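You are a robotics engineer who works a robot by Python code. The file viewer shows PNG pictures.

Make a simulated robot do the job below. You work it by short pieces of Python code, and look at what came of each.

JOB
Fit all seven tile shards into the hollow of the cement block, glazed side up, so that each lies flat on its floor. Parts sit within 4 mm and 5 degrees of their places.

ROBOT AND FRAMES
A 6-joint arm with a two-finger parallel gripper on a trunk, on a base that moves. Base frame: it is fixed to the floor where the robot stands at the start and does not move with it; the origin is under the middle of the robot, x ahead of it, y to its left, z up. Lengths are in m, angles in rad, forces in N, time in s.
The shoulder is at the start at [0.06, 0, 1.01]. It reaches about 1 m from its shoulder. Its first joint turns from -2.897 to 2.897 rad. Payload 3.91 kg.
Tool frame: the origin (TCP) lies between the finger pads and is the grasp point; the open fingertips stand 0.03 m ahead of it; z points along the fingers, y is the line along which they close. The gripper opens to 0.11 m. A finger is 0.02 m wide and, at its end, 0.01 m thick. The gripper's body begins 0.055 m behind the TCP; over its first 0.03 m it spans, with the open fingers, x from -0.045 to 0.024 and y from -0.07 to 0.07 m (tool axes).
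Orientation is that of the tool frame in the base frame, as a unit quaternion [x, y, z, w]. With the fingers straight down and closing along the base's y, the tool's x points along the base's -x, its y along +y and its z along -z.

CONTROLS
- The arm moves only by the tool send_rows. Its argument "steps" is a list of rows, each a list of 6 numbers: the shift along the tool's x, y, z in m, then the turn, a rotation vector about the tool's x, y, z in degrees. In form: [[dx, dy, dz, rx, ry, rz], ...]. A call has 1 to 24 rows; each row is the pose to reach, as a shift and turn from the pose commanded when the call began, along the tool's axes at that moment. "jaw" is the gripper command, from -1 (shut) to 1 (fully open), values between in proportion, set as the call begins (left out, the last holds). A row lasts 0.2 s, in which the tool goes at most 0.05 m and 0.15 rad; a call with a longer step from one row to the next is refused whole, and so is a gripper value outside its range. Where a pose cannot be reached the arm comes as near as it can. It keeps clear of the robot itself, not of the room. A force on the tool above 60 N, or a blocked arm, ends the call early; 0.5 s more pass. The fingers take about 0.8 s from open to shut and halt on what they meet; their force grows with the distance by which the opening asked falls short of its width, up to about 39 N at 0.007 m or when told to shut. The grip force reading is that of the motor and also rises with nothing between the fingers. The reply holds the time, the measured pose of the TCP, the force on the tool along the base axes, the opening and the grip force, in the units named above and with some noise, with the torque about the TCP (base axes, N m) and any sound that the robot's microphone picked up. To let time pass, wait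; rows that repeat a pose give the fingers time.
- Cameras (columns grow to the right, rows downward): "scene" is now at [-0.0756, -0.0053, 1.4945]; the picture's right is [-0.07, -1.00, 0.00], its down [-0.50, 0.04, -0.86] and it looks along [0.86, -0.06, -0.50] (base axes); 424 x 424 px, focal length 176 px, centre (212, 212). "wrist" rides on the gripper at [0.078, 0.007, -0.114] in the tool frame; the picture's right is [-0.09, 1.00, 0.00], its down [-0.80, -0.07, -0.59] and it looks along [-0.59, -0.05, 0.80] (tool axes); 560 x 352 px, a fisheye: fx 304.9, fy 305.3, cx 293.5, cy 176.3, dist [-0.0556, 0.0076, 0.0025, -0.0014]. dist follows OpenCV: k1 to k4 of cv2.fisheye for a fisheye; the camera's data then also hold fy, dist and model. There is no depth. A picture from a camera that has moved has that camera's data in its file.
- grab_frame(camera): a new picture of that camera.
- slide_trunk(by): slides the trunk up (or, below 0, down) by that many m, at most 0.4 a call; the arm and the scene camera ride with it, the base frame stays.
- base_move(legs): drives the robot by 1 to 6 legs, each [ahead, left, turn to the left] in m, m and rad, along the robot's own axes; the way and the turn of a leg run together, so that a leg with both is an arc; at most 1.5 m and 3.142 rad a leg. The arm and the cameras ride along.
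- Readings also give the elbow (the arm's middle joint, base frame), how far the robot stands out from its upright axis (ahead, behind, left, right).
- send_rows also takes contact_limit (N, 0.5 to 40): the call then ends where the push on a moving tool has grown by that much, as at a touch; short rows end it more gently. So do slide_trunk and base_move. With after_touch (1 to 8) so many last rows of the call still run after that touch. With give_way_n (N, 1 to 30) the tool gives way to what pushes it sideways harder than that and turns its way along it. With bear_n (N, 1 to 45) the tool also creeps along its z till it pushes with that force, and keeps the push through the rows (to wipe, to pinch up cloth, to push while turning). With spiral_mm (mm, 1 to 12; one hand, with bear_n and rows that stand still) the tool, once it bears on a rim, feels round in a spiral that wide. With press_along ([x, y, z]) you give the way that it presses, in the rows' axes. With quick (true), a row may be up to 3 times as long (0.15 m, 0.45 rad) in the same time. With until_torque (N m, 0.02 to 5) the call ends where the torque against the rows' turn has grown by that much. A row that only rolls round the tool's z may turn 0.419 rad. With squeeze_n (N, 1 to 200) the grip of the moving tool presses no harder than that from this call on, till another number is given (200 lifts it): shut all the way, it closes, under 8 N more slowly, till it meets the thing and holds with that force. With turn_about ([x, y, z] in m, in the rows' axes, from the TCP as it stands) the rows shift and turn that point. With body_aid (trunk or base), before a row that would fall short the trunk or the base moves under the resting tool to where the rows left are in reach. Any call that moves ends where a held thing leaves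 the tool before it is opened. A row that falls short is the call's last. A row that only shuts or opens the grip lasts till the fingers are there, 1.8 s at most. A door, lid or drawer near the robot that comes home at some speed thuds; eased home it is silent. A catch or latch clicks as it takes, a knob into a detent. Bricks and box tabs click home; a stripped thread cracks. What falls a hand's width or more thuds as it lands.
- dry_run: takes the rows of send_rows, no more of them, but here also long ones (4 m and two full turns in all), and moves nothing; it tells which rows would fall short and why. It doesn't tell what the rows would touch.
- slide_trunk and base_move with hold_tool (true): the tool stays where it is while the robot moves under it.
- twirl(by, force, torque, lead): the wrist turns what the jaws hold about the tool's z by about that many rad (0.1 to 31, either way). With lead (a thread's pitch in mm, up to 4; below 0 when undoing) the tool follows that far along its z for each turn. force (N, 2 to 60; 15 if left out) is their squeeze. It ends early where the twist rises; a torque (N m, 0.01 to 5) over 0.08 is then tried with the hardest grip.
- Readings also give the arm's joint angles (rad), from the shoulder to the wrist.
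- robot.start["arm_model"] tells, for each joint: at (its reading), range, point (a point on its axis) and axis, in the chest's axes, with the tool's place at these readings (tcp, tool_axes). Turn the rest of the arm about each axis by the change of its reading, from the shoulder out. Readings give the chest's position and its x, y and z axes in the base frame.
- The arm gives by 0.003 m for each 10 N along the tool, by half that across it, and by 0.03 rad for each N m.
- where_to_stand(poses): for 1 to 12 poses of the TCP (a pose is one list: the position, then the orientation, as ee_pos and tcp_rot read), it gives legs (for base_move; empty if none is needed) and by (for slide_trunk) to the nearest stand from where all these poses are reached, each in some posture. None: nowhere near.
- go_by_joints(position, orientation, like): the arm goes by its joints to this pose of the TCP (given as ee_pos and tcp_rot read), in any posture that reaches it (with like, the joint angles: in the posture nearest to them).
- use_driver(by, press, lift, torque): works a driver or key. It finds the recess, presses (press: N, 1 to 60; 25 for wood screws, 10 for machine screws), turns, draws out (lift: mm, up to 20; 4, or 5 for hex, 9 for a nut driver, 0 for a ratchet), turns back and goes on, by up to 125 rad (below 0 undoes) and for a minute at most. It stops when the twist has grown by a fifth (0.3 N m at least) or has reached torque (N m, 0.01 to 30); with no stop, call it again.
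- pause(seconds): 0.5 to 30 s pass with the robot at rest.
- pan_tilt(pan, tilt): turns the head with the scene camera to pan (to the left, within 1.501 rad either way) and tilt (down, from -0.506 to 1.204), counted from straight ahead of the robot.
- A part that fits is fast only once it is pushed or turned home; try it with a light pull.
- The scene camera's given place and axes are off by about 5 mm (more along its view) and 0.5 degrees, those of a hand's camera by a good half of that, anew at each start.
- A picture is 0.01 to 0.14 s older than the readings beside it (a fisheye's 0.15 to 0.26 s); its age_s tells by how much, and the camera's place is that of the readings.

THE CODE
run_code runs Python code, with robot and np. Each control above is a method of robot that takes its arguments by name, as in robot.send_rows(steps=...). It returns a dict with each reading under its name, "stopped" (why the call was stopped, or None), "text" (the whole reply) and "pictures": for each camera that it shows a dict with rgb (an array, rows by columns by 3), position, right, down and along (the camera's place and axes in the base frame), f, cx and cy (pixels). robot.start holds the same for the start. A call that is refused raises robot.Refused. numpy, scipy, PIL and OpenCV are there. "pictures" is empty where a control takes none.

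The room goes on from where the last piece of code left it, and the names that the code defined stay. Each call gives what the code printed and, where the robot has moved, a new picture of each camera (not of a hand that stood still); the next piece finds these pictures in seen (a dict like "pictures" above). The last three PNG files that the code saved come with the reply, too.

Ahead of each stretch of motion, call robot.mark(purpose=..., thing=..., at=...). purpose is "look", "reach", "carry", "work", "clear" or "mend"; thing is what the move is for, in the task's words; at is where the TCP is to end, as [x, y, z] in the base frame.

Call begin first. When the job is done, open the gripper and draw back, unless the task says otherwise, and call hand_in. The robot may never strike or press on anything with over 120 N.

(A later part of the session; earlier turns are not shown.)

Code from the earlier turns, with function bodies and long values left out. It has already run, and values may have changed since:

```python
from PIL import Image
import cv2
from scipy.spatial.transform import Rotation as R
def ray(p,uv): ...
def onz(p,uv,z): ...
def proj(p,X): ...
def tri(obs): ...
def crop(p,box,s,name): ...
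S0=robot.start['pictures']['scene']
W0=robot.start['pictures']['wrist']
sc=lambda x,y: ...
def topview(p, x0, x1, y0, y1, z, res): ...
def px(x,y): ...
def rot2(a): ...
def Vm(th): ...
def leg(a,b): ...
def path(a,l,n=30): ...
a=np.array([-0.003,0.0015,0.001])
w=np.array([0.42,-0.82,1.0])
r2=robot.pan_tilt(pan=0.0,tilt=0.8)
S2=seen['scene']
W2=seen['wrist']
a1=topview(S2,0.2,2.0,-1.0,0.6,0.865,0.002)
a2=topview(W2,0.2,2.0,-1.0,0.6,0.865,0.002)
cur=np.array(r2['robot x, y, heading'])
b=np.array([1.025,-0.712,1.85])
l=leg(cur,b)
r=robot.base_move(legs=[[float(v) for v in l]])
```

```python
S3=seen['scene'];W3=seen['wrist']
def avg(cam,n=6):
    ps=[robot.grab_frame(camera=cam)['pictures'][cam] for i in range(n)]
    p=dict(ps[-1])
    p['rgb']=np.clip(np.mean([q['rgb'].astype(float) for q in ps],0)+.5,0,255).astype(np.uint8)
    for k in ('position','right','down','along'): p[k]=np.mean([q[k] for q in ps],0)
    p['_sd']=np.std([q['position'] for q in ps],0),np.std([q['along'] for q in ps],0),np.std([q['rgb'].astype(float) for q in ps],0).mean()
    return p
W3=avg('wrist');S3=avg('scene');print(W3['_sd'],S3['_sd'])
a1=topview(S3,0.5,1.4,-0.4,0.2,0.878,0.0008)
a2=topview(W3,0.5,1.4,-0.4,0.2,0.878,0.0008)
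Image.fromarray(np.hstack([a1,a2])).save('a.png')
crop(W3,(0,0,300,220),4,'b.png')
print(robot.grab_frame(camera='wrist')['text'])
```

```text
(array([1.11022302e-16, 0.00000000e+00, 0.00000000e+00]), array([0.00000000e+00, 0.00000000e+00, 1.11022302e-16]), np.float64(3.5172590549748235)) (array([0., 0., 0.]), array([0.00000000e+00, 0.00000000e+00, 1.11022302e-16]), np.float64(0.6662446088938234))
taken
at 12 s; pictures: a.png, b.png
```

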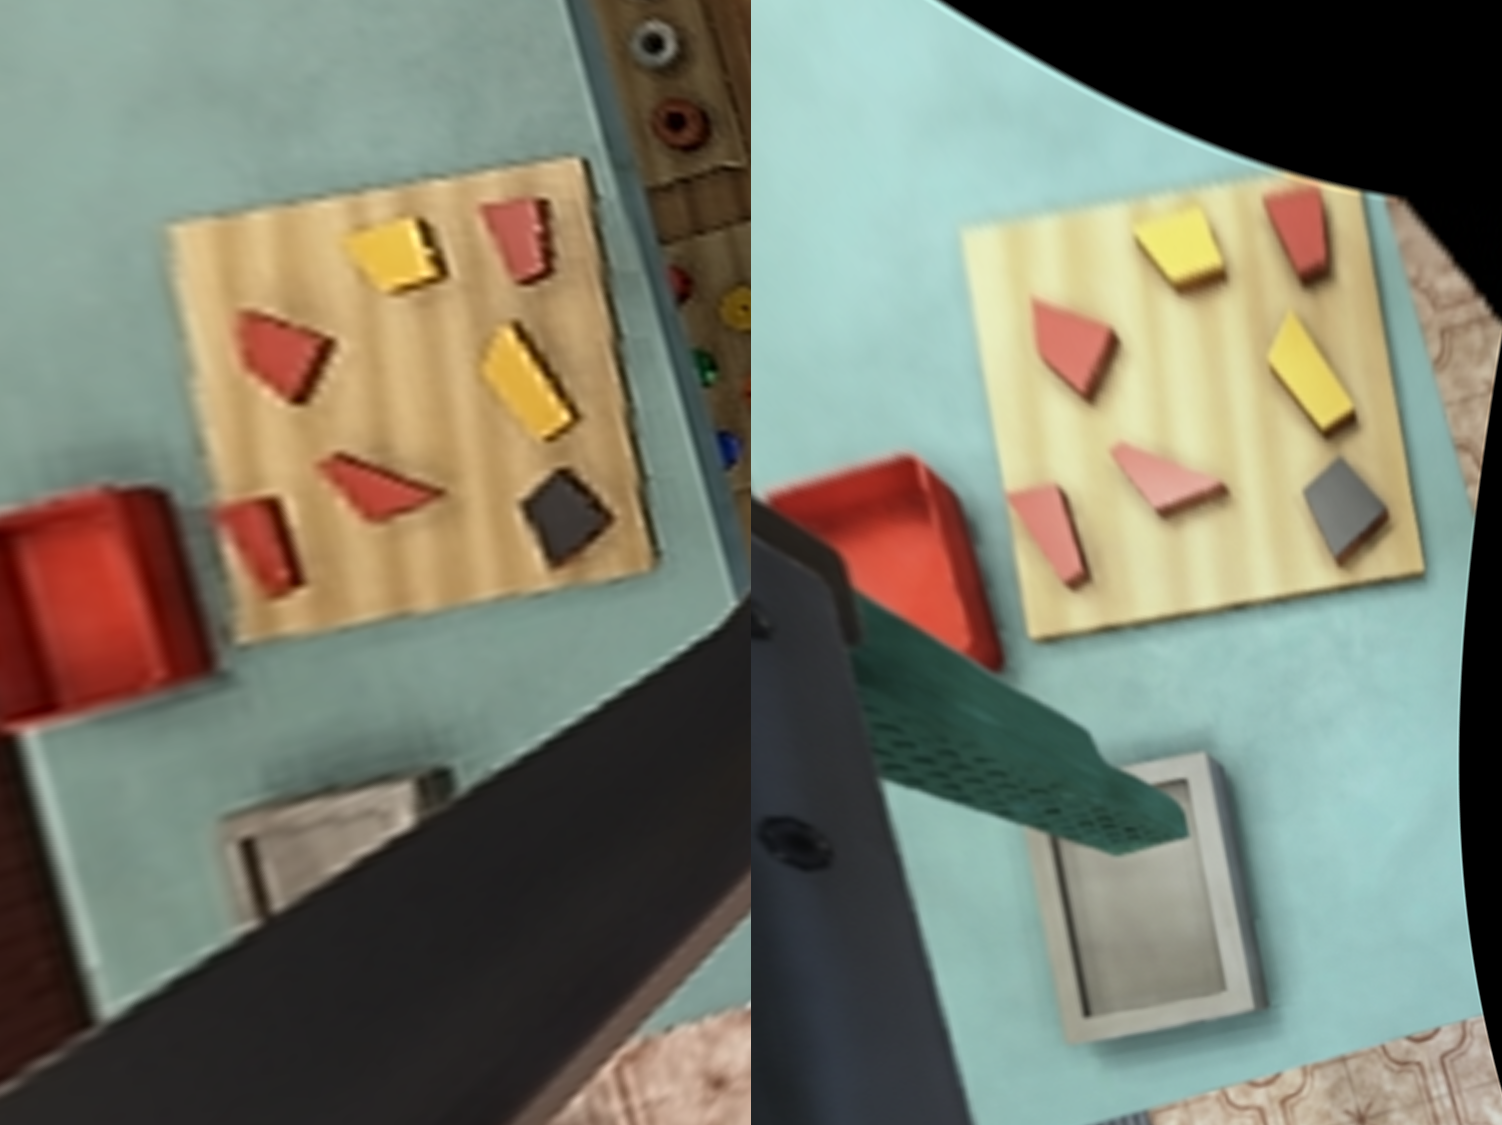

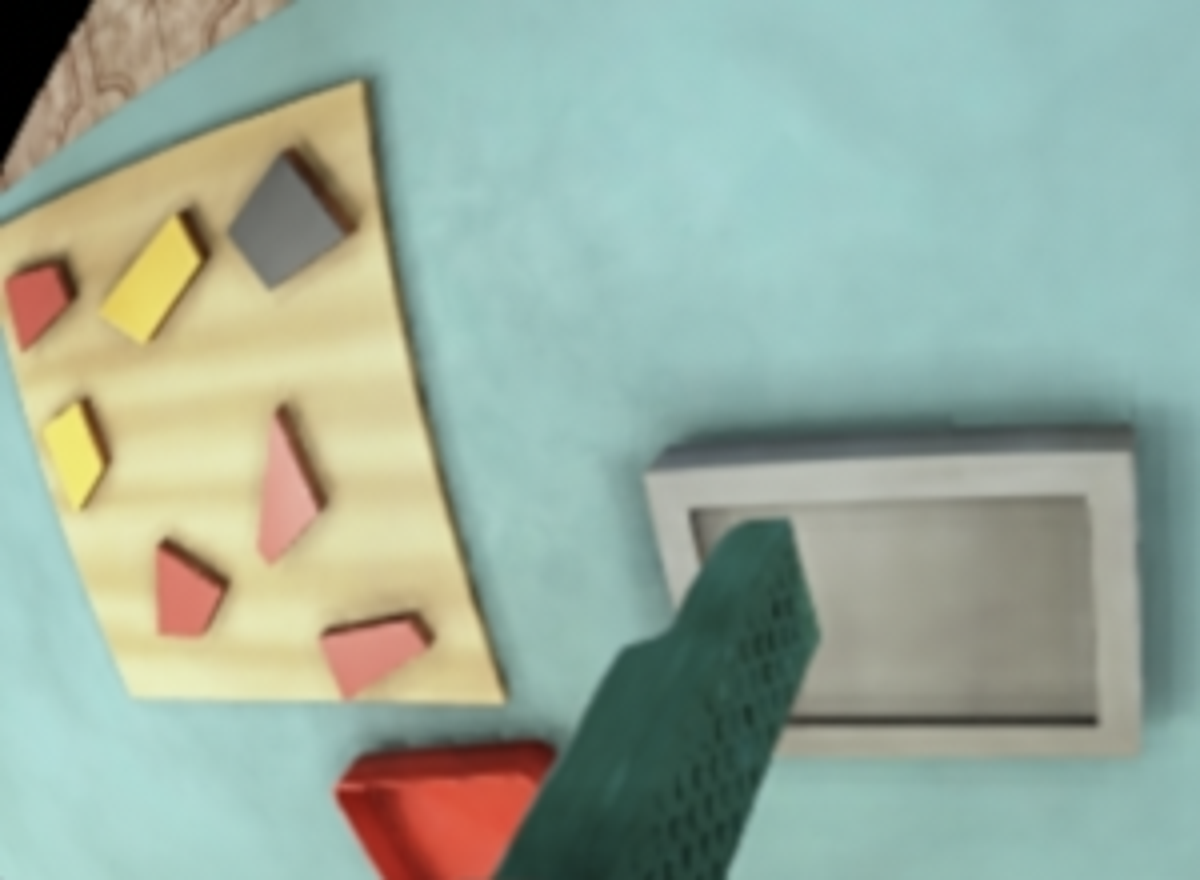

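```python
from scipy.spatial.transform import Slerp
ST={'r':r}
def upd(r): ST['r']=r; return r
def pose():
    r=ST['r']; return np.array(r['ee_pos'],float),R.from_quat(r['tcp_rot'])
def Rdown(psi,tilt=0.0):
    # psi: base-frame direction of tool -x (the way the hand camera looks); tilt>0 makes the camera look steeper
    x=-np.array([np.cos(psi),np.sin(psi),0]);z=np.array([0,0,-1.]);y=np.cross(z,x)
    return R.from_matrix(np.stack([x,y,z],1))*R.from_rotvec([0,tilt,0])
def yaw(Rm):
    x=Rm.as_matrix()[:,0]; return np.arctan2(-x[1],-x[0])
def rows_from(poses,start=None):
    p0,R0=start or pose()
    return [[float(v) for v in np.r_[R0.inv().apply(p-p0),np.degrees((R0.inv()*Rm).as_rotvec())]] for p,Rm in poses]
def line(p0,R0,p1,R1,step=0.04,astep=0.13,nmin=1,ease=True):
    ang=(R0.inv()*R1).magnitude();d=np.linalg.norm(p1-p0)
    k=1.4 if ease else 1.0
    n=max(nmin,int(np.ceil(k*max(d/step,ang/astep))))
    s=np.arange(1,n+1)/n
    if ease: s=0.7*(1-np.cos(np.pi*s))/2+0.3*s
    sl=Slerp([0,1],R.concatenate([R0,R1]))
    return [(p0+(p1-p0)*t,sl(min(t,1.0))) for t in s]
def brief(r):
    print({k:r.get(k) for k in ('stopped','t','ee_pos','tcp_rot','contact_force','width','gripper_force','joint angles')})
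    extra=[l for l in r['text'].split('\n') if l.split(':')[0] not in ('t','ee_pos','tcp_rot','contact_force','ft_torque','width','gripper_force','joint angles','elbow','trunk travel left (down, up)','robot x, y, heading','stands out','chest position','chest axes','head pan, tilt')]
    if extra: print(extra)
TH=np.radians(15.4);U=np.array([np.cos(TH),np.sin(TH),0]);V=np.array([-np.sin(TH),np.cos(TH),0])
def rect(p,c,w,h,z,res,th=TH,interp=cv2.INTER_CUBIC):
    u=np.array([np.cos(th),np.sin(th),0]);v=np.array([-np.sin(th),np.cos(th),0])
    a=(np.arange(int(w/res))+.5)*res-w/2;b=h/2-(np.arange(int(h/res))+.5)*res
    A,B=np.meshgrid(a,b)
    X=np.array([c[0],c[1],z])+A.reshape(-1,1)*u+B.reshape(-1,1)*v
    uv=proj(p,X).reshape(A.shape+(2,)).astype(np.float32)
    return cv2.remap(p['rgb'],uv[...,0],uv[...,1],interp)
p0,R0=pose()
CAMT=np.array([0.078,0.007,-0.114])
print(R0.inv().apply(W3['position']-p0),[np.round(R0.inv().apply(W3[k]),4) for k in('right','down','along')],yaw(R0))
CR=np.stack([R0.inv().apply(W3[k]) for k in('right','down','along')])
def fakecam(p,Rm):
    q=dict(W3);q['position']=p+Rm.apply(CAMT)
    for k,v in zip(('right','down','along'),CR): q[k]=Rm.apply(v)
    return q
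blk=onz(W3,[[692/4,510/4],[1087/4,495/4],[1098/4,725/4]],0.895);print(blk,np.linalg.norm(blk[0]-blk[1]),np.linalg.norm(blk[1]-blk[2]))
hol=np.vstack([blk,blk[0]+blk[2]-blk[1]]);bc=hol.mean(0);print(bc)
Ra=Rdown(1.78,0.15);pa=bc-0.0*V+[0.0,0,0.115]+0.02*V
print(pa,proj(fakecam(pa,Ra),hol))
SH=onz(W3,np.array([[372,655],[190,595],[288,495],[76,452],[38,300],[152,280],[288,222]])/4,0.88);print(SH)
Rb=Rdown(1.78,0.15);pb=np.array([1.15,-0.2,1.10])
print(proj(fakecam(pb,Rb),SH))
print(robot.dry_run(steps=rows_from([(pa,Ra),(pb,Rb)]))['text'])
```

```text
[ 0.07862643  0.00762777 -0.11288437] [array([-0.0862,  0.9963,  0.0022]), array([-0.8011, -0.0681, -0.5947]), array([-0.5923, -0.0531,  0.8039])] 1.8389835452766519
[[ 0.76877824 -0.15709863  0.895     ]
 [ 0.60685638 -0.18834607  0.895     ]
 [ 0.5862347  -0.07878284  0.895     ]] 0.16490934365369386 0.11148702061434448
[ 0.67750647 -0.11794073  0.895     ]
[ 0.67219535 -0.09865883  1.01      ] [[185.33396052  25.29366203]
 [392.3551832   11.05753808]
 [390.77938526 140.26794556]
 [203.28033802 150.60159923]]
[[ 0.97211023 -0.03958375  0.88      ]
 [ 1.11368705 -0.05853404  0.88      ]
 [ 1.01083094 -0.13132025  0.88      ]
 [ 1.19692481 -0.14542687  0.88      ]
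 [ 1.20961949 -0.23992897  0.88      ]
 [ 1.0952077  -0.24768093  0.88      ]
 [ 0.98840436 -0.2741386   0.88      ]]
[[404.12144147 213.25030255]
 [310.07645329 191.73384309]
 [397.46535161 151.61437899]
 [251.51102812 121.22741753]
 [247.90997626  42.00716945]
 [350.27548234  48.18900519]
 [437.95962942  47.40640848]]
every row is in reach
at 12 s; pictures: scene, wrist
```

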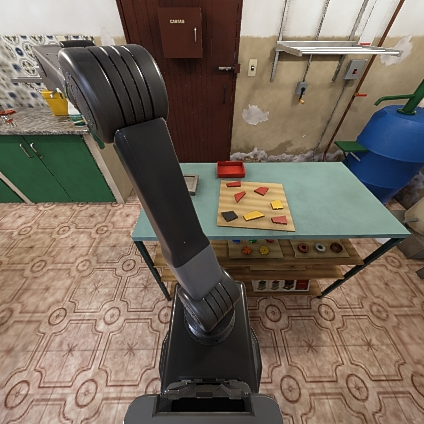

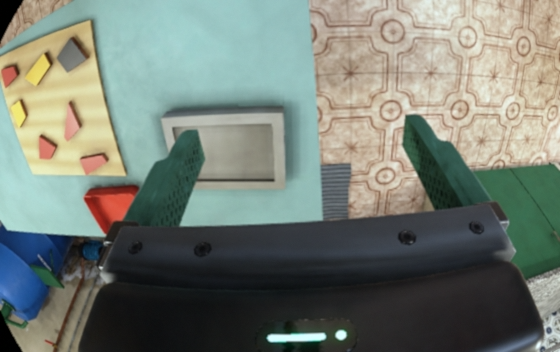

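```python
VIEWS={'W3':W3}
W3['tcp']=(p0,R0)
def snap(name,n=6):
    p=avg('wrist',n); p['tcp']=pose(); p['width']=ST['r']['width']; VIEWS[name]=p; return p
def go(p1,R1,jaw=None,step=0.04,astep=0.13,**kw):
    p0,R0=pose()
    a=dict(steps=rows_from(line(p0,R0,np.array(p1,float),R1,step,astep)),**kw)
    if jaw is not None: a['jaw']=jaw
    r=upd(robot.send_rows(**a));brief(r);return r
pa=bc+[0,0,0.125]+0.012*V
robot.mark(purpose="look",thing="hollow of the cement block, on the way to the shards",at=[float(v) for v in pa])
go(pa,Ra)
robot.pause(seconds=0.5) if False else None
A=snap('A')
print(A['_sd'],A['age_s'])
crop(A,(130,0,450,200),4,'a.png')
```

```text
{'stopped': None, 't': 14.9, 'ee_pos': [0.6752, -0.1072, 1.0207], 'tcp_rot': [0.776, -0.627, 0.057, 0.045], 'contact_force': [-0.6, -1.1, -0.2], 'width': 0.1097, 'gripper_force': 0.0, 'joint angles': [-0.365, 0.951, 0.0, 0.675, 0.059, 1.648, 0.421]}
["joints allow a turn about the tool's z of: [2.443, -3.316]"]
(array([0.00000000e+00, 0.00000000e+00, 2.22044605e-16]), array([0., 0., 0.]), np.float64(5.52281584641047)) 0.228
at 15 s; pictures: scene, wrist, a.png
```

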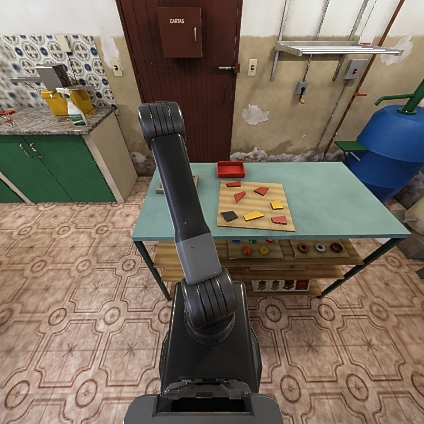

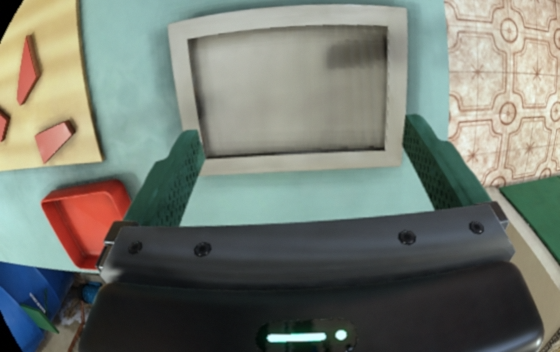

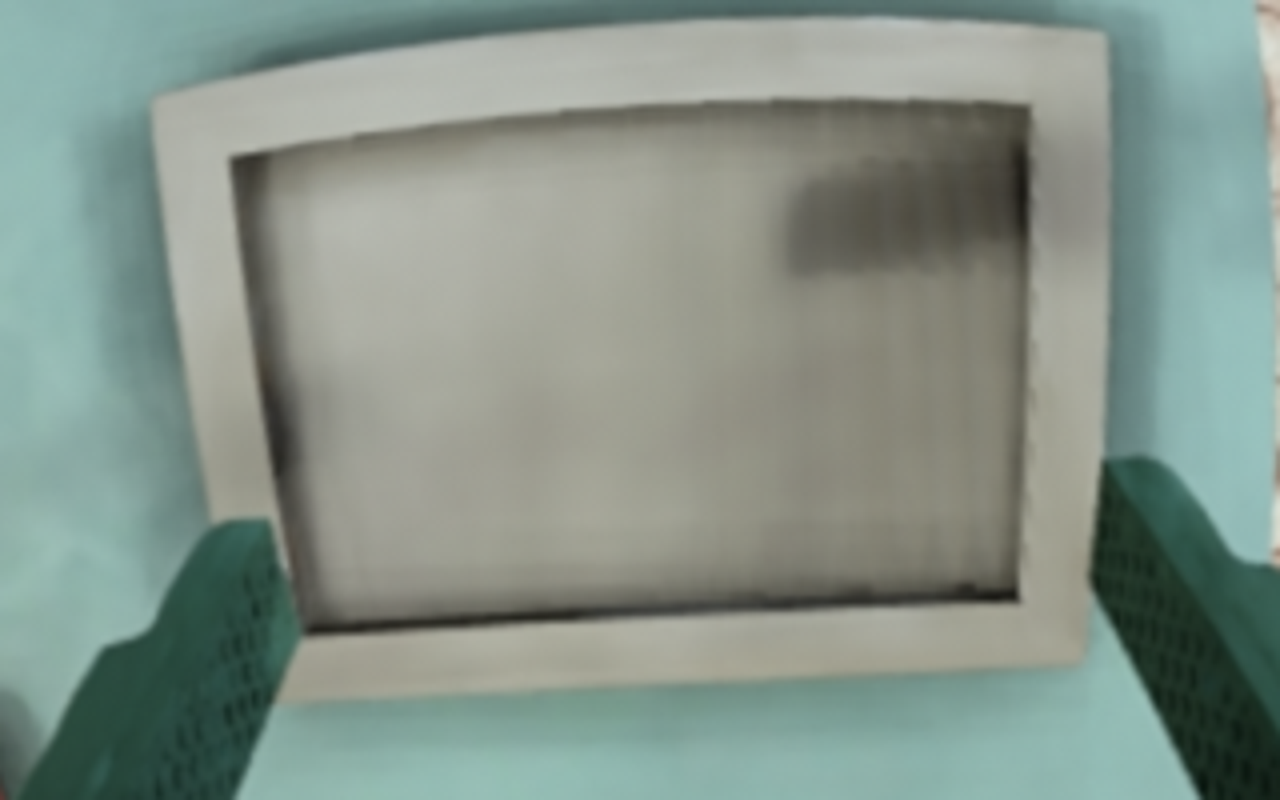

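```python
fs=[robot.grab_frame(camera='wrist')['pictures']['wrist']['rgb'].astype(np.float32) for i in range(5)]
for f in fs: print(f.mean((0,1)).round(1),np.round(cv2.phaseCorrelate(f[:200,130:450].mean(2),fs[0][:200,130:450].mean(2))[0],3),np.round(cv2.phaseCorrelate(f[:200,130:450].mean(2),A['rgb'][:200,130:450].astype(np.float32).mean(2))[0],3),(f-fs[0]).std())
print(A['rgb'].mean((0,1)))
# gripper mask for the open hand
GM=np.zeros((352,560),np.uint8)
cv2.fillPoly(GM,[np.array([(60,352),(100,250),(112,220),(122,216),(153,160),(166,155),(180,128),(200,127),(207,158),(183,224),(300,215),(432,207),(401,146),(403,112),(424,112),(440,138),(454,140),(494,200),(510,215),(560,330),(560,352)])],1)
DT=cv2.distanceTransform(1-np.pad(GM,1,constant_values=1),cv2.DIST_L2,5)[1:-1,1:-1]
C0={'s1':[(322,635),(410,618),(430,648),(347,697)],'s2':[(160,545),(225,592),(205,635),(160,635)],'s3':[(278,412),(320,512),(272,565),(258,548)],'s4':[(80,402),(103,468),(78,510),(42,428)],'s5':[(7,280),(55,263),(70,298),(24,350)],'s6':[(178,213),(203,260),(148,343),(100,312)],'s7':[(283,155),(345,237),(272,290),(230,232)]}
P0={k:onz(W3,np.array(v)/4-.375,0.88) for k,v in C0.items()}
allp=np.vstack(list(P0.values()))
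best=[]
for z in (1.04,1.06,1.08,1.10):
  bb=(-1,)
  for psi in np.arange(1.4,2.3,0.1):
    for tl in (0.15,0.3,0.4):
      Rm=Rdown(psi,tl)
      for x in np.arange(1.02,1.18,0.01):
        for y in np.arange(-0.25,-0.0,0.01):
          uv=proj(fakecam(np.array([x,y,z]),Rm),allp)
          if uv.min()<0 or uv[:,0].max()>559 or uv[:,1].max()>351: continue
          m=DT[uv[:,1].astype(int),uv[:,0].astype(int)].min()
          if m>bb[0]: bb=(m,psi,tl,x,y,z)
  print(np.round(bb,3))
```

```text
[111.4 116.6 107.8] [0. 0.] [-0.005 -0.01 ] 0.0
[113.5 118.8 109.8] [0.021 0.022] [0.009 0.003] 1.5005164
[113.6 118.8 109.9] [ 0.011 -0.015] [ 0.016 -0.016] 1.5278294
[126.8 132.5 122.6] [-0.003 -0.005] [0.008 0.004] 7.630606
[109.4 114.4 105.8] [-0.021 -0.009] [-0.008 -0.016] 1.4704117
[114.00251623 119.2291041  110.265833  ]
[ 0.    1.4   0.15  1.02 -0.25  1.04]
[ 0.    1.4   0.15  1.02 -0.25  1.06]
[ 0.    1.4   0.15  1.02 -0.25  1.08]
[ 0.    1.4   0.15  1.02 -0.25  1.1 ]
at 15 s; pictures: none, as the robot has not moved
```

```python
ac=lambda x,y:np.array([130+x/4-.375,y/4-.375])
w3=lambda x,y:np.array([x/4-.375,y/4-.375])
for u,v in [((232,157),(692,510)),((1031,105),(1087,495)),((1019,602),(1098,725)),((152,100),(645,472)),((1108,35),(1133,450)),((1085,662),(1141,752))]:
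    print(tri([(A,ac(*u)),(W3,w3(*v))]))
print(tri([(A,[102,161]),(W3,w3(505,703))]))
print(tri([(A,[45,163]),(W3,w3(347,697))]))
print(tri([(A,[35,136]),(W3,w3(322,635))]))
def area(P): x,y=P[:,0],P[:,1]; return .5*np.sum(x*np.roll(y,-1)-y*np.roll(x,-1))
def desc(P):
    P=P[:,:2]
    e=np.roll(P,-1,0)-P;L=np.linalg.norm(e,axis=1);an=np.arctan2(e[:,1],e[:,0])
    ia=180-np.degrees((an-np.roll(an,1)+np.pi)%(2*np.pi)-np.pi)
    return ' '.join(f'({a:.1f}d) {l*1000:.1f}' for a,l in zip(ia,L))+f'  area {area(P)*1e6:.0f}'
for k in P0:
    if area(P0[k])<0: P0[k]=P0[k][::-1]
    print(k,desc(P0[k]))
print(sum(area(p) for p in P0.values())*1e6)
crop(A,(0,0,130,200),5,'a.png')
```

```text
(array([ 0.77428037, -0.15226099,  0.88598657]), [array([ 1.5, -0. ]), array([-0.8,  0. ])])
(array([ 0.60692788, -0.1843456 ,  0.88665159]), [array([-0.6, -0.5]), array([0.3, 0.2])])
(array([ 0.58536872, -0.06924684,  0.88324075]), [array([-0.9, -1.1]), array([0.4, 0.6])])
(array([ 0.79713383, -0.16584965,  0.88250415]), [array([ 1. , -0.1]), array([-0.5,  0.1])])
(array([ 0.59175062, -0.20548859,  0.88433217]), [array([-1. , -0.8]), array([0.5, 0.4])])
(array([ 0.56354514, -0.05597994,  0.88186396]), [array([-1. , -1.5]), array([0.4, 0.8])])
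(array([ 0.90067923, -0.00809902,  0.86234533]), [array([ 0.7, -0.5]), array([-0.5,  0.3])])
(array([1.00864233e+00, 9.23143234e-04, 8.72231395e-01]), [array([ 0.6, -0.8]), array([-0.4,  0.6])])
(array([ 1.01534962, -0.04091151,  0.87493255]), [array([ 1.2, -1.3]), array([-0.7,  0.9])])
s1 (68.8d) 81.8 (92.2d) 19.4 (103.0d) 70.3 (96.0d) 40.7  area 2216
s2 (60.6d) 46.8 (140.1d) 44.4 (74.4d) 56.7 (84.9d) 69.6  area 2632
s3 (115.1d) 12.7 (93.1d) 57.6 (109.2d) 57.2 (42.6d) 87.5  area 2061
s4 (88.8d) 57.4 (73.2d) 49.0 (113.6d) 42.4 (84.4d) 52.0  area 2444
s5 (73.5d) 67.0 (88.6d) 23.7 (110.9d) 57.0 (87.1d) 44.5  area 2063
s6 (56.8d) 44.8 (117.1d) 69.6 (95.2d) 30.2 (90.9d) 93.3  area 2796
s7 (89.8d) 40.1 (105.6d) 56.4 (73.4d) 55.1 (91.3d) 53.4  area 2560
16770.23235625981
at 15 s; pictures: a.png
```

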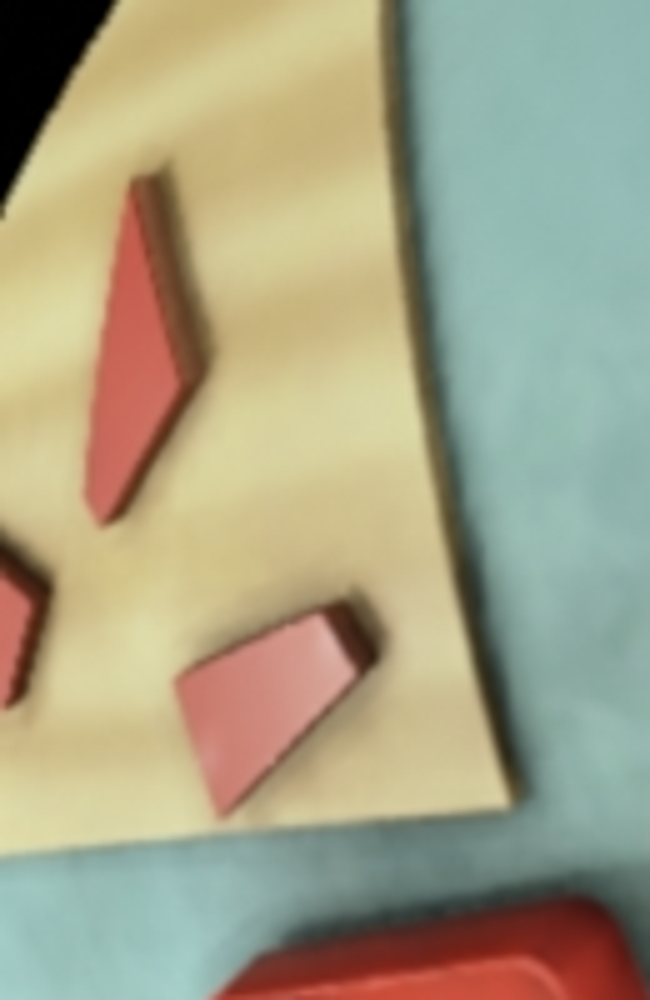

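```python
P0={k:onz(W3,np.array(v)/4-.375,0.873) for k,v in C0.items()}
for k in P0:
    if area(P0[k])<0: P0[k]=P0[k][::-1]
def search(keys,zs,psis,tls=(0.15,0.3)):
  pts=np.vstack([P0[k] for k in keys])
  for z in zs:
    bb=(-1,)
    for psi in psis:
      for tl in tls:
        Rm=Rdown(psi,tl)
        for x in np.arange(0.98,1.22,0.01):
          for y in np.arange(-0.3,0.02,0.01):
            uv=proj(fakecam(np.array([x,y,z]),Rm),pts)
            if uv.min()<0 or uv[:,0].max()>559 or uv[:,1].max()>351: continue
            m=DT[uv[:,1].astype(int),uv[:,0].astype(int)].min()
            if m>bb[0]: bb=(m,psi,tl,x,y,z)
    print(keys,np.round(bb,3))
search(['s1','s2','s3'],(1.0,1.02,1.04,1.06),(1.6,1.8,2.0))
search(['s4','s5','s6','s7'],(1.0,1.02,1.04,1.06),(1.4,1.6,1.8,2.0))
```

```text
['s1', 's2', 's3'] [16.    2.    0.15  0.98 -0.11  1.  ]
['s1', 's2', 's3'] [17.    2.    0.15  0.98 -0.11  1.02]
['s1', 's2', 's3'] [18.575  2.     0.15   0.99  -0.11   1.04 ]
['s1', 's2', 's3'] [20.375  2.     0.15   0.98  -0.12   1.06 ]
['s4', 's5', 's6', 's7'] [42.753  2.     0.15   0.98  -0.26   1.   ]
['s4', 's5', 's6', 's7'] [39.2   2.    0.15  0.98 -0.26  1.02]
['s4', 's5', 's6', 's7'] [37.369  2.     0.15   0.98  -0.26   1.04 ]
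['s4', 's5', 's6', 's7'] [38.    2.    0.15  0.98 -0.26  1.06]
at 15 s; pictures: none, as the robot has not moved
```

```python
def search(keys,zs,psis,tls=(0.15,0.3),marg=10):
  pts=np.vstack([np.vstack([P0[k]*(1-t)+np.roll(P0[k],1,0)*t for t in (0,.33,.66)]) for k in keys])
  for z in zs:
    bb=(9,)
    for psi in psis:
      for tl in tls:
        Rm=Rdown(psi,tl)
        for x in np.arange(0.98,1.22,0.01):
          for y in np.arange(-0.3,0.02,0.01):
            c=fakecam(np.array([x,y,z]),Rm);uv=proj(c,pts)
            if uv.min()<0 or uv[:,0].max()>559 or uv[:,1].max()>351: continue
            m=DT[uv[:,1].astype(int),uv[:,0].astype(int)].min()
            if m<marg: continue
            d=np.linalg.norm(pts-c['position'],axis=1); cost=np.max(d*d/(c['position'][2]-0.873))
            if cost<bb[0]: bb=(cost,m,psi,tl,x,y,z)
    print(keys,np.round(bb,3))
search(['s1','s2','s3'],(1.0,1.03,1.06,1.09),(1.4,1.6,1.8,2.0))
search(['s4','s5','s6','s7'],(1.0,1.03,1.06,1.09),(1.4,1.6,1.8,2.0))
```

```text
['s1', 's2', 's3'] [ 0.403 11.     2.     0.3    0.99  -0.08   1.   ]
['s1', 's2', 's3'] [ 0.352 10.     2.     0.3    1.04  -0.05   1.03 ]
['s1', 's2', 's3'] [ 0.376 15.     2.     0.3    1.04  -0.05   1.06 ]
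['s1', 's2', 's3'] [ 0.397 12.     2.     0.3    1.05  -0.04   1.09 ]
['s4', 's5', 's6', 's7'] [ 0.419 10.984  2.     0.3    1.06  -0.2    1.   ]
['s4', 's5', 's6', 's7'] [ 0.419 13.     1.6    0.15   1.16  -0.22   1.03 ]
['s4', 's5', 's6', 's7'] [ 0.427 11.     1.6    0.3    1.15  -0.21   1.06 ]
['s4', 's5', 's6', 's7'] [ 0.438 10.     1.6    0.3    1.14  -0.21   1.09 ]
at 15 s; pictures: none, as the robot has not moved
```

```python
A=snap('A',12)
robot.mark(purpose="look",thing="outlines of the tile shards, on the way in",at=[1.04,-0.052,1.04])
go([1.04,-0.052,1.04],Rdown(2.0,0.3))
B=snap('B',12)
crop(B,(0,0,560,240),3,'a.png')
```

```text
{'stopped': None, 't': 18.5, 'ee_pos': [1.0412, -0.0531, 1.0406], 'tcp_rot': [0.832, -0.533, 0.128, 0.083], 'contact_force': [1.2, -0.3, -0.4], 'width': 0.1097, 'gripper_force': 0.0, 'joint angles': [0.164, 0.906, 0.0, 0.757, -0.098, 1.766, -0.328]}
["joints allow a turn about the tool's z of: [3.316, -2.618]"]
at 19 s; pictures: scene, wrist, a.png
```

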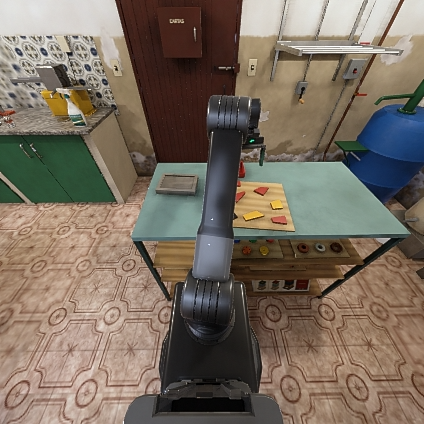

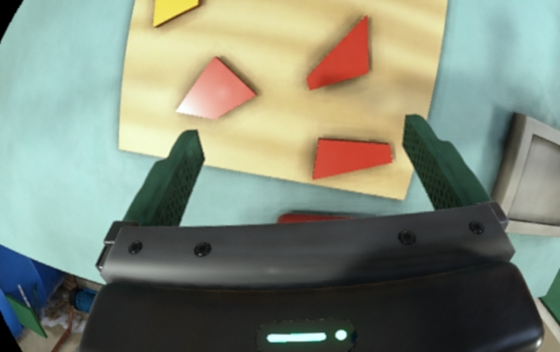

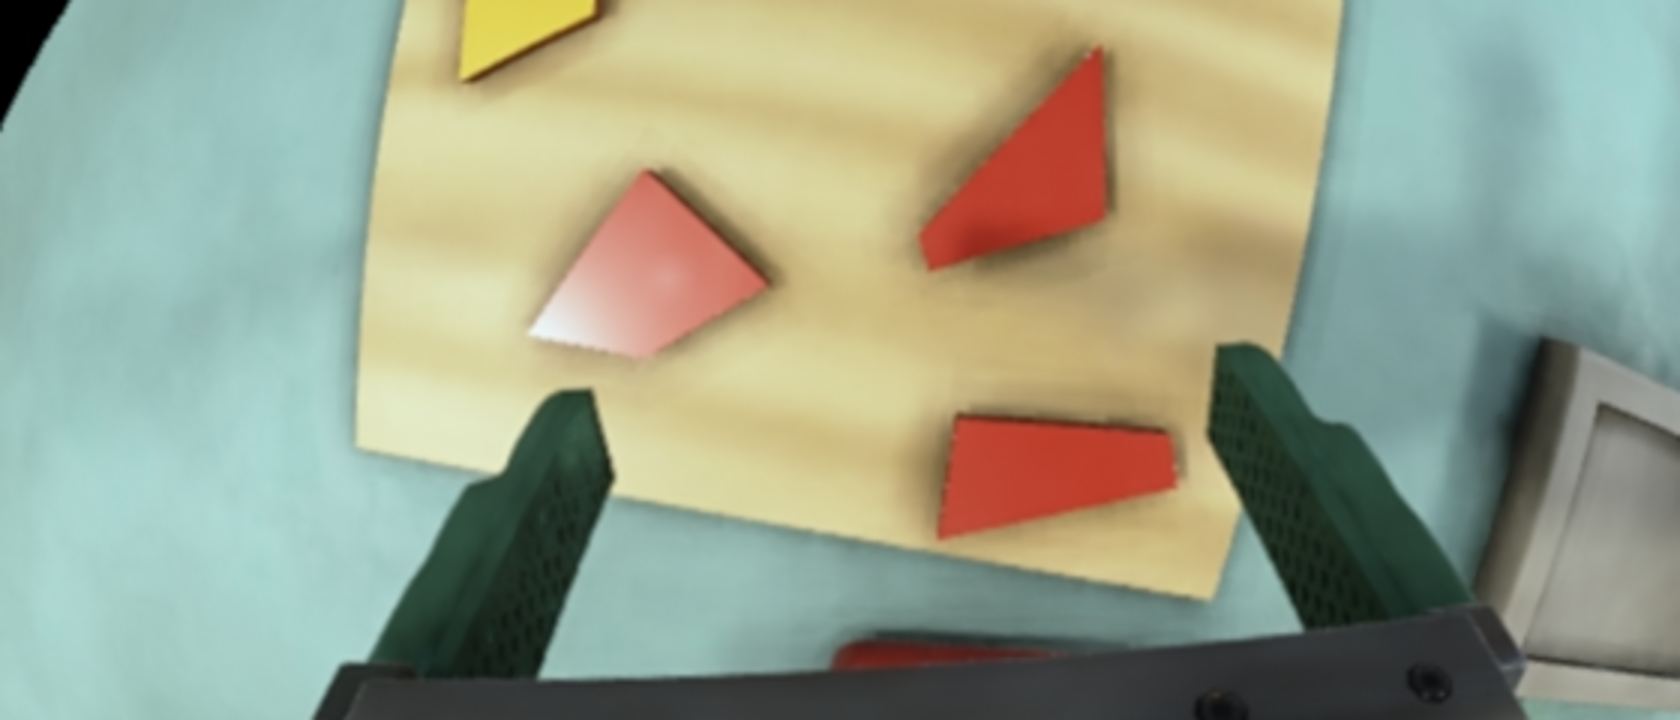

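```python
S4=avg('scene',4)
robot.mark(purpose="look",thing="outlines of the tile shards, on the way in",at=[1.155,-0.21,1.04])
go([1.155,-0.21,1.04],Rdown(1.62,0.22))
C=snap('C',12)
crop(C,(0,0,560,240),3,'a.png')
```

```text
{'stopped': None, 't': 20.3, 'ee_pos': [1.1538, -0.2103, 1.0423], 'tcp_rot': [0.719, -0.687, 0.076, 0.077], 'contact_force': [-0.4, -0.2, 0.9], 'width': 0.1097, 'gripper_force': 0.1, 'joint angles': [0.405, 0.555, 0.0, 1.339, -0.035, 1.461, -0.175]}
["joints allow a turn about the tool's z of: [3.142, -2.793]"]
at 20 s; pictures: scene, wrist, a.png
```

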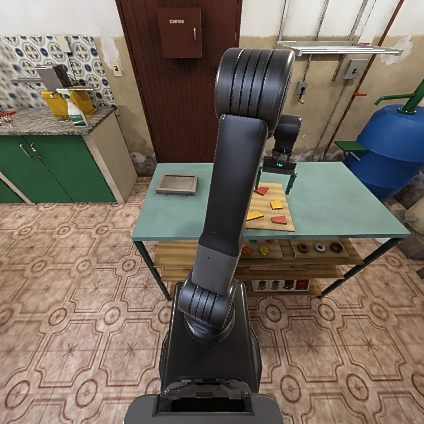

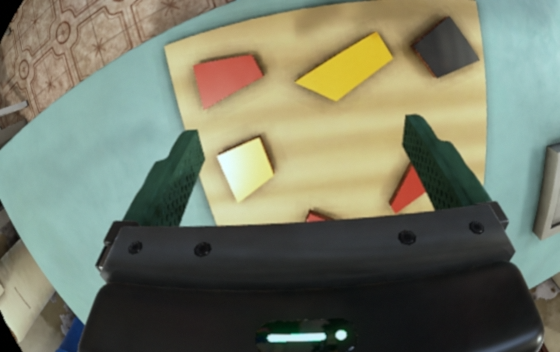

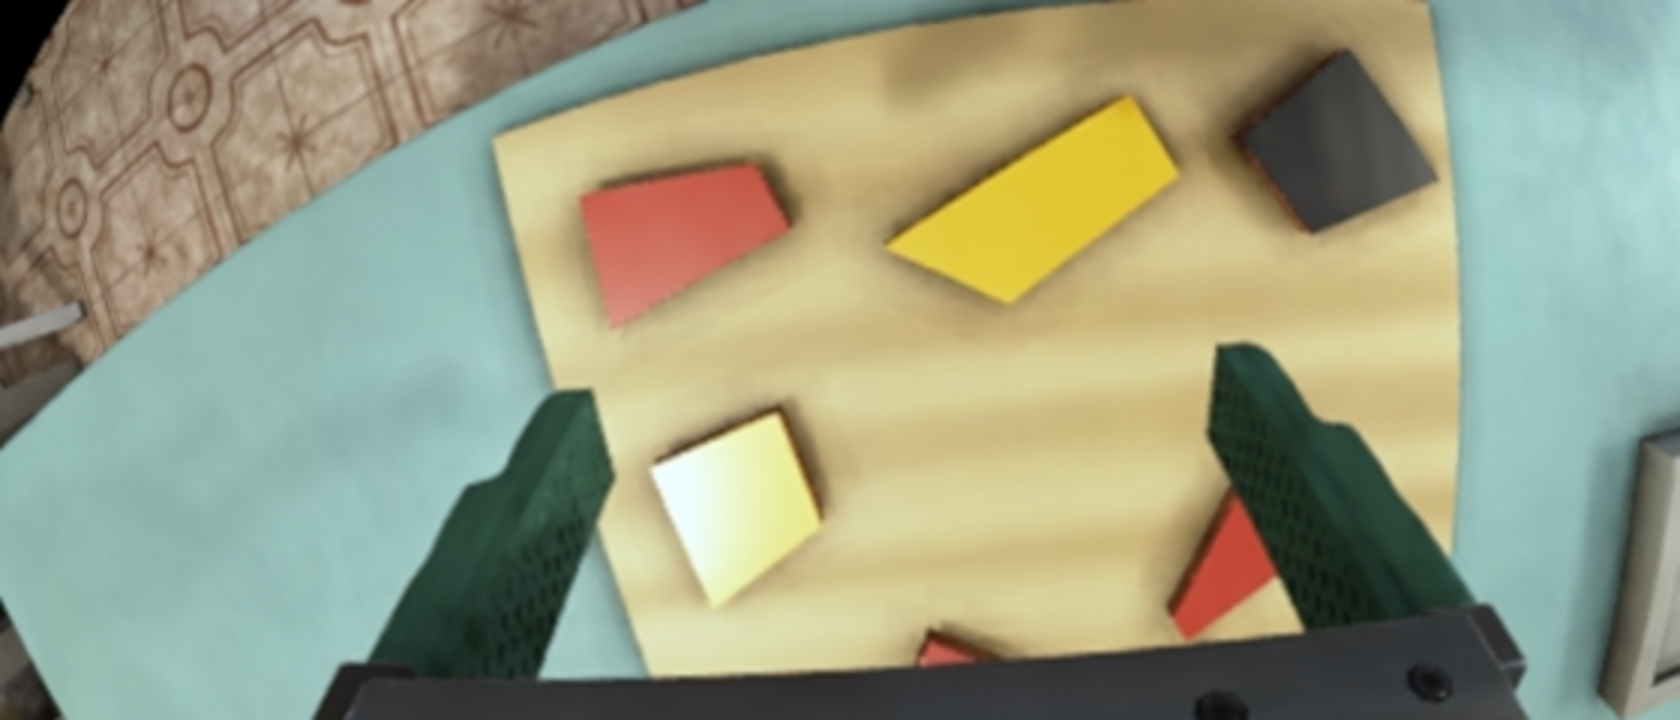

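```python
from scipy.optimize import least_squares
from scipy.ndimage import map_coordinates, gaussian_filter1d
f3=lambda L:np.array(L)/3-1/3
init={'s1':(B,[(957,416),(1168,435),(1176,487),(938,541)]),'s2':(B,[(648,171),(769,286),(645,360),(528,335)]),'s3':(B,[(1102,45),(1106,215),(930,270),(919,236)]),
's4':(C,[(778,412),(822,522),(714,609),(650,468)]),'s5':(C,[(581,198),(753,164),(791,226),(613,329)]),'s6':(C,[(1130,96),(1179,174),(1009,304),(885,245)]),'s7':(C,[(1347,50),(1438,179),(1313,232),(1242,142)])}
KEYS=list(init)
M={'poly':{},'zs':0.873,'zr':0.885,'zb':0.862,'mount':np.zeros(6),'dv':{}}
for k,(p,L) in init.items():
    P=onz(p,f3(L),0.873)[:,:2]
    M['poly'][k]=P if area(P)>0 else P[::-1]
def rectpts(q):
    cx,cy,a,L,W=q; return np.array([cx,cy])+(np.array([[-L,-W],[L,-W],[L,W],[-L,W]])/2)@rot2(a).T
def fitrect(P):
    c=P.mean(0);e=(P[1]-P[0]+P[2]-P[3])/2;f=(P[3]-P[0]+P[2]-P[1])/2
    return np.array([c[0],c[1],np.arctan2(e[1],e[0]),np.linalg.norm(e),np.linalg.norm(f)])
M['hol']=fitrect(onz(A,[ac(1031,105),ac(232,157),ac(303,634),ac(1019,602)],0.885)[:,:2])
M['out']=fitrect(onz(A,[ac(1108,35),ac(152,100),ac(240,705),ac(1085,662)],0.885)[:,:2])
M['brd']=fitrect(np.array([onz(C,f3([(1428,0)]),0.862)[0],onz(C,f3([(494,139)]),0.862)[0],onz(B,f3([(356,446)]),0.862)[0],onz(B,f3([(1210,601)]),0.862)[0]])[:,:2])
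print(M['hol'],M['out'],M['brd'])
def camc(p,mount,dv=None):
    # corrected camera: mount = [rotvec in camera axes, shift in camera axes]
    Rc=np.stack([p['right'],p['down'],p['along']],1)
    u,_,vt=np.linalg.svd(Rc);Rc=u@vt
    pos=p['position']+Rc@mount[3:6]
    Rn=Rc@R.from_rotvec(mount[:3]).as_matrix()
    if dv is not None:
        pos=pos+dv[3:];Rn=R.from_rotvec(dv[:3]).as_matrix()@Rn
    q=dict(p);q['position']=pos;q['right'],q['down'],q['along']=Rn.T
    return q
def cam(n): return camc(VIEWS[n],M['mount'],M['dv'].get(n))
def polyz(M,k):
    if k in M['poly']: return M['poly'][k],M['zs']
    return rectpts(M[k]),(M['zb'] if k=='brd' else M['zr'])
def findedges(c,P,z,mask=None,rng=2.5,sp=2.0,endm=4,minstr=5,skip=()):
    img=c['rgb'].astype(np.float32);out=[]
    for i in range(len(P)):
        if i in skip: continue
        a=np.r_[P[i],z] if len(P[i])==2 else P[i];b=P[(i+1)%len(P)];b=np.r_[b,z] if len(b)==2 else b
        ab=proj(c,[a,b]);Lp=np.linalg.norm(ab[1]-ab[0])
        if Lp<2*endm+1: continue
        ts=np.arange(endm,Lp-endm+1e-6,sp)/Lp
        X=a+ts[:,None]*(b-a);uv=proj(c,X);tg=proj(c,X+(b-a)*1e-3)-uv;tg/=np.linalg.norm(tg,axis=1,keepdims=True)
        nr=np.stack([tg[:,1],-tg[:,0]],1)
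        s=np.arange(-rng-2,rng+2.01,0.25)
        for u,n,t in zip(uv,nr,tg):
            if not(4<u[0]<555 and 4<u[1]<347): continue
            if mask is not None and mask[int(u[1]),int(u[0])]<5: continue
            pr=0
            for o in (-.7,0,.7):
                q=u+o*t+s[:,None]*n
                pr=pr+np.stack([map_coordinates(img[...,ch],[q[:,1],q[:,0]],order=1,mode='nearest') for ch in range(3)],1)/3
            g=np.linalg.norm(gaussian_filter1d(pr,2.0,axis=0,order=1,mode='nearest'),axis=1)*4
            pk=[j for j in range(8,len(s)-8) if g[j]>=g[j-1] and g[j]>g[j+1] and g[j]>minstr]
            if not pk: continue
            gm=max(g[j] for j in pk);pk=[j for j in pk if g[j]>0.4*gm]
            j=min(pk,key=lambda j:abs(s[j]))
            d=s[j]+0.25*0.5*(g[j-1]-g[j+1])/(g[j-1]-2*g[j]+g[j+1])
            out.append((i,*(u+d*n),g[j]))
    return np.array(out).reshape(-1,4)
def edgeres(c,P,z,E):
    # angular distance (px) of edge points from the plane through the camera and each edge
    P3=np.c_[P,np.full(len(P),z)] if P.shape[1]==2 else P
    a=P3-c['position'];N=np.cross(a,np.roll(a,-1,0));N/=np.linalg.norm(N,axis=1,keepdims=True)
    d=E['n']@np.stack([c['right'],c['down'],c['along']])
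    return np.sum(d*N[E['i']],1)*305
UNIT=dict(W3,position=np.zeros(3),right=np.array([1.,0,0]),down=np.array([0,1.,0]),along=np.array([0,0,1.]))
def mkE(e): return dict(i=e[:,0].astype(int),n=ray(UNIT,e[:,1:3]),uv=e[:,1:3])
USE={'W3':KEYS+['hol','out','brd'],'A':['s1','s3','hol','out','brd'],'B':['s1','s2','s3','s4','hol','out','brd'],'C':KEYS+['brd','out']}
def collect(rng):
    OB=[]
    for n,ks in USE.items():
        for k in ks:
            e=findedges(cam(n),*polyz(M,k),mask=VIEWS[n].get('DT',DT),rng=rng,sp=2 if k in KEYS else 4)
            if len(e)>3: OB.append((n,k,mkE(e)))
    return OB
def pack(M): return np.r_[np.concatenate([M['poly'][k].ravel() for k in KEYS]),M['hol'],M['out'],M['brd'],M['zs'],M['zr'],M['zb'],M['mount'],np.concatenate([M['dv'].get(n,np.zeros(6)) for n in USE])]
def unpack(x):
    m={'poly':{k:x[8*i:8*i+8].reshape(4,2) for i,k in enumerate(KEYS)}};j=56
    for k in('hol','out','brd'): m[k]=x[j:j+5];j+=5
    m['zs'],m['zr'],m['zb']=x[j:j+3];j+=3;m['mount']=x[j:j+6];j+=6
    m['dv']={n:x[j+6*i:j+6*i+6] for i,n in enumerate(USE)}
    return m
def BA(OB):
    def f(x):
        m=unpack(x);cs={n:camc(VIEWS[n],m['mount'],m['dv'][n]) for n in USE}
        rs=[edgeres(cs[n],*polyz(m,k),E)/0.6 for n,k,E in OB]
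        rs=[np.sign(q)*np.sqrt(2*np.log1p(q*q/2)) for q in rs]
        return np.concatenate(rs+[m['mount']/([.005]*3+[.003]*3)]+[m['dv'][n]/([.001]*3+[.0004]*3) for n in USE])
    s=least_squares(f,pack(M),x_scale=1e-3,max_nfev=30)
    return unpack(s.x),s
for rng in (5,3,2,1.5):
    OB=collect(rng);m,s=BA(OB);M.update(m)
    print(rng,len(s.fun),round(s.cost,1),np.round([M['zs'],M['zr'],M['zb']],4),M['mount'].round(4),M['hol'].round(4))
for n in USE: print(n,M['dv'][n].round(4))
for k in KEYS: print(k,desc(M['poly'][k]))
print(sum(area(p) for p in M['poly'].values())*1e6,M['hol'][3]*M['hol'][4]*1e6,M['out'])
def overlay(n,items,s=3,box=(0,0,560,240),c=None,E=None):
    c=c or cam(n);im=np.array(Image.fromarray(c['rgb']).crop(box).resize(((box[2]-box[0])*s,(box[3]-box[1])*s),Image.BICUBIC))
    for P,z in items:
        P3=np.c_[P,np.full(len(P),z)] if P.shape[1]==2 else P
        pts=np.vstack([P3[i]+np.linspace(0,1,12)[:,None]*(P3[(i+1)%len(P3)]-P3[i]) for i in range(len(P3))])
        uv=(proj(c,pts)+.5-box[:2])*s-.5
        cv2.polylines(im,[np.round(uv*16).astype(np.int32)],True,(0,60,255),1,cv2.LINE_AA,4)
    return im
Image.fromarray(np.vstack([overlay(n,[polyz(M,k) for k in USE[n]]) for n in ('W3','A')])).save('a.png')
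Image.fromarray(np.vstack([overlay(n,[polyz(M,k) for k in USE[n]]) for n in ('B','C')])).save('b.png')
```

```text
[ 0.68040286 -0.11079067  0.18325691  0.17298613  0.11674238] [ 0.68089767 -0.11061865  0.18859329  0.21117243  0.15179423] [ 1.0900812  -0.14328043  0.15882247  0.34681335  0.33478269]
5 1851 599.8 [0.8797 0.885  0.8662] [-0.0058  0.0039 -0.0022  0.0065 -0.0046 -0.006 ] [ 0.6748 -0.1152  0.1863  0.1748  0.1187]
3 1877 324.9 [0.8817 0.8858 0.8663] [-0.0067  0.0064 -0.0026  0.0069 -0.0054 -0.0071] [ 0.6736 -0.1164  0.187   0.1745  0.1186]
2 1876 291.7 [0.8821 0.8855 0.8662] [-0.007   0.0058 -0.0026  0.0071 -0.0057 -0.0071] [ 0.6736 -0.1166  0.1862  0.1745  0.1186]
1.5 1868 271.7 [0.8822 0.8853 0.8661] [-0.0076  0.0054 -0.0025  0.0074 -0.0062 -0.0071] [ 0.6735 -0.1169  0.1857  0.1745  0.1186]
W3 [ 0.0001 -0.0012  0.0001  0.     -0.0007  0.0005]
A [ 0.0011  0.0014 -0.0033  0.0005  0.0007 -0.0012]
B [-0.0008  0.0001 -0.0022  0.0001 -0.0002  0.0008]
C [-0.     -0.0003  0.0053 -0.0006  0.0002 -0.0001]
s1 (67.3d) 86.5 (95.1d) 19.5 (101.0d) 74.4 (96.6d) 43.4  area 2443
s2 (63.6d) 43.3 (139.2d) 49.3 (72.6d) 58.1 (84.6d) 70.1  area 2725
s3 (123.5d) 13.4 (85.9d) 60.4 (108.1d) 60.5 (42.5d) 89.8  area 2239
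s4 (95.2d) 59.6 (68.2d) 54.4 (111.3d) 43.9 (85.3d) 50.4  area 2607
s5 (74.8d) 68.6 (89.6d) 24.6 (110.9d) 59.7 (84.8d) 47.1  area 2246
s6 (58.6d) 44.1 (116.0d) 72.3 (94.8d) 30.9 (90.6d) 94.6  area 2895
s7 (90.8d) 41.4 (106.1d) 61.6 (71.6d) 59.3 (91.5d) 56.9  area 2910
18065.125985932016 20691.793970151324 [ 0.67277289 -0.11736947  0.1877189   0.2112034   0.15454782]
at 20 s; pictures: a.png, b.png
```

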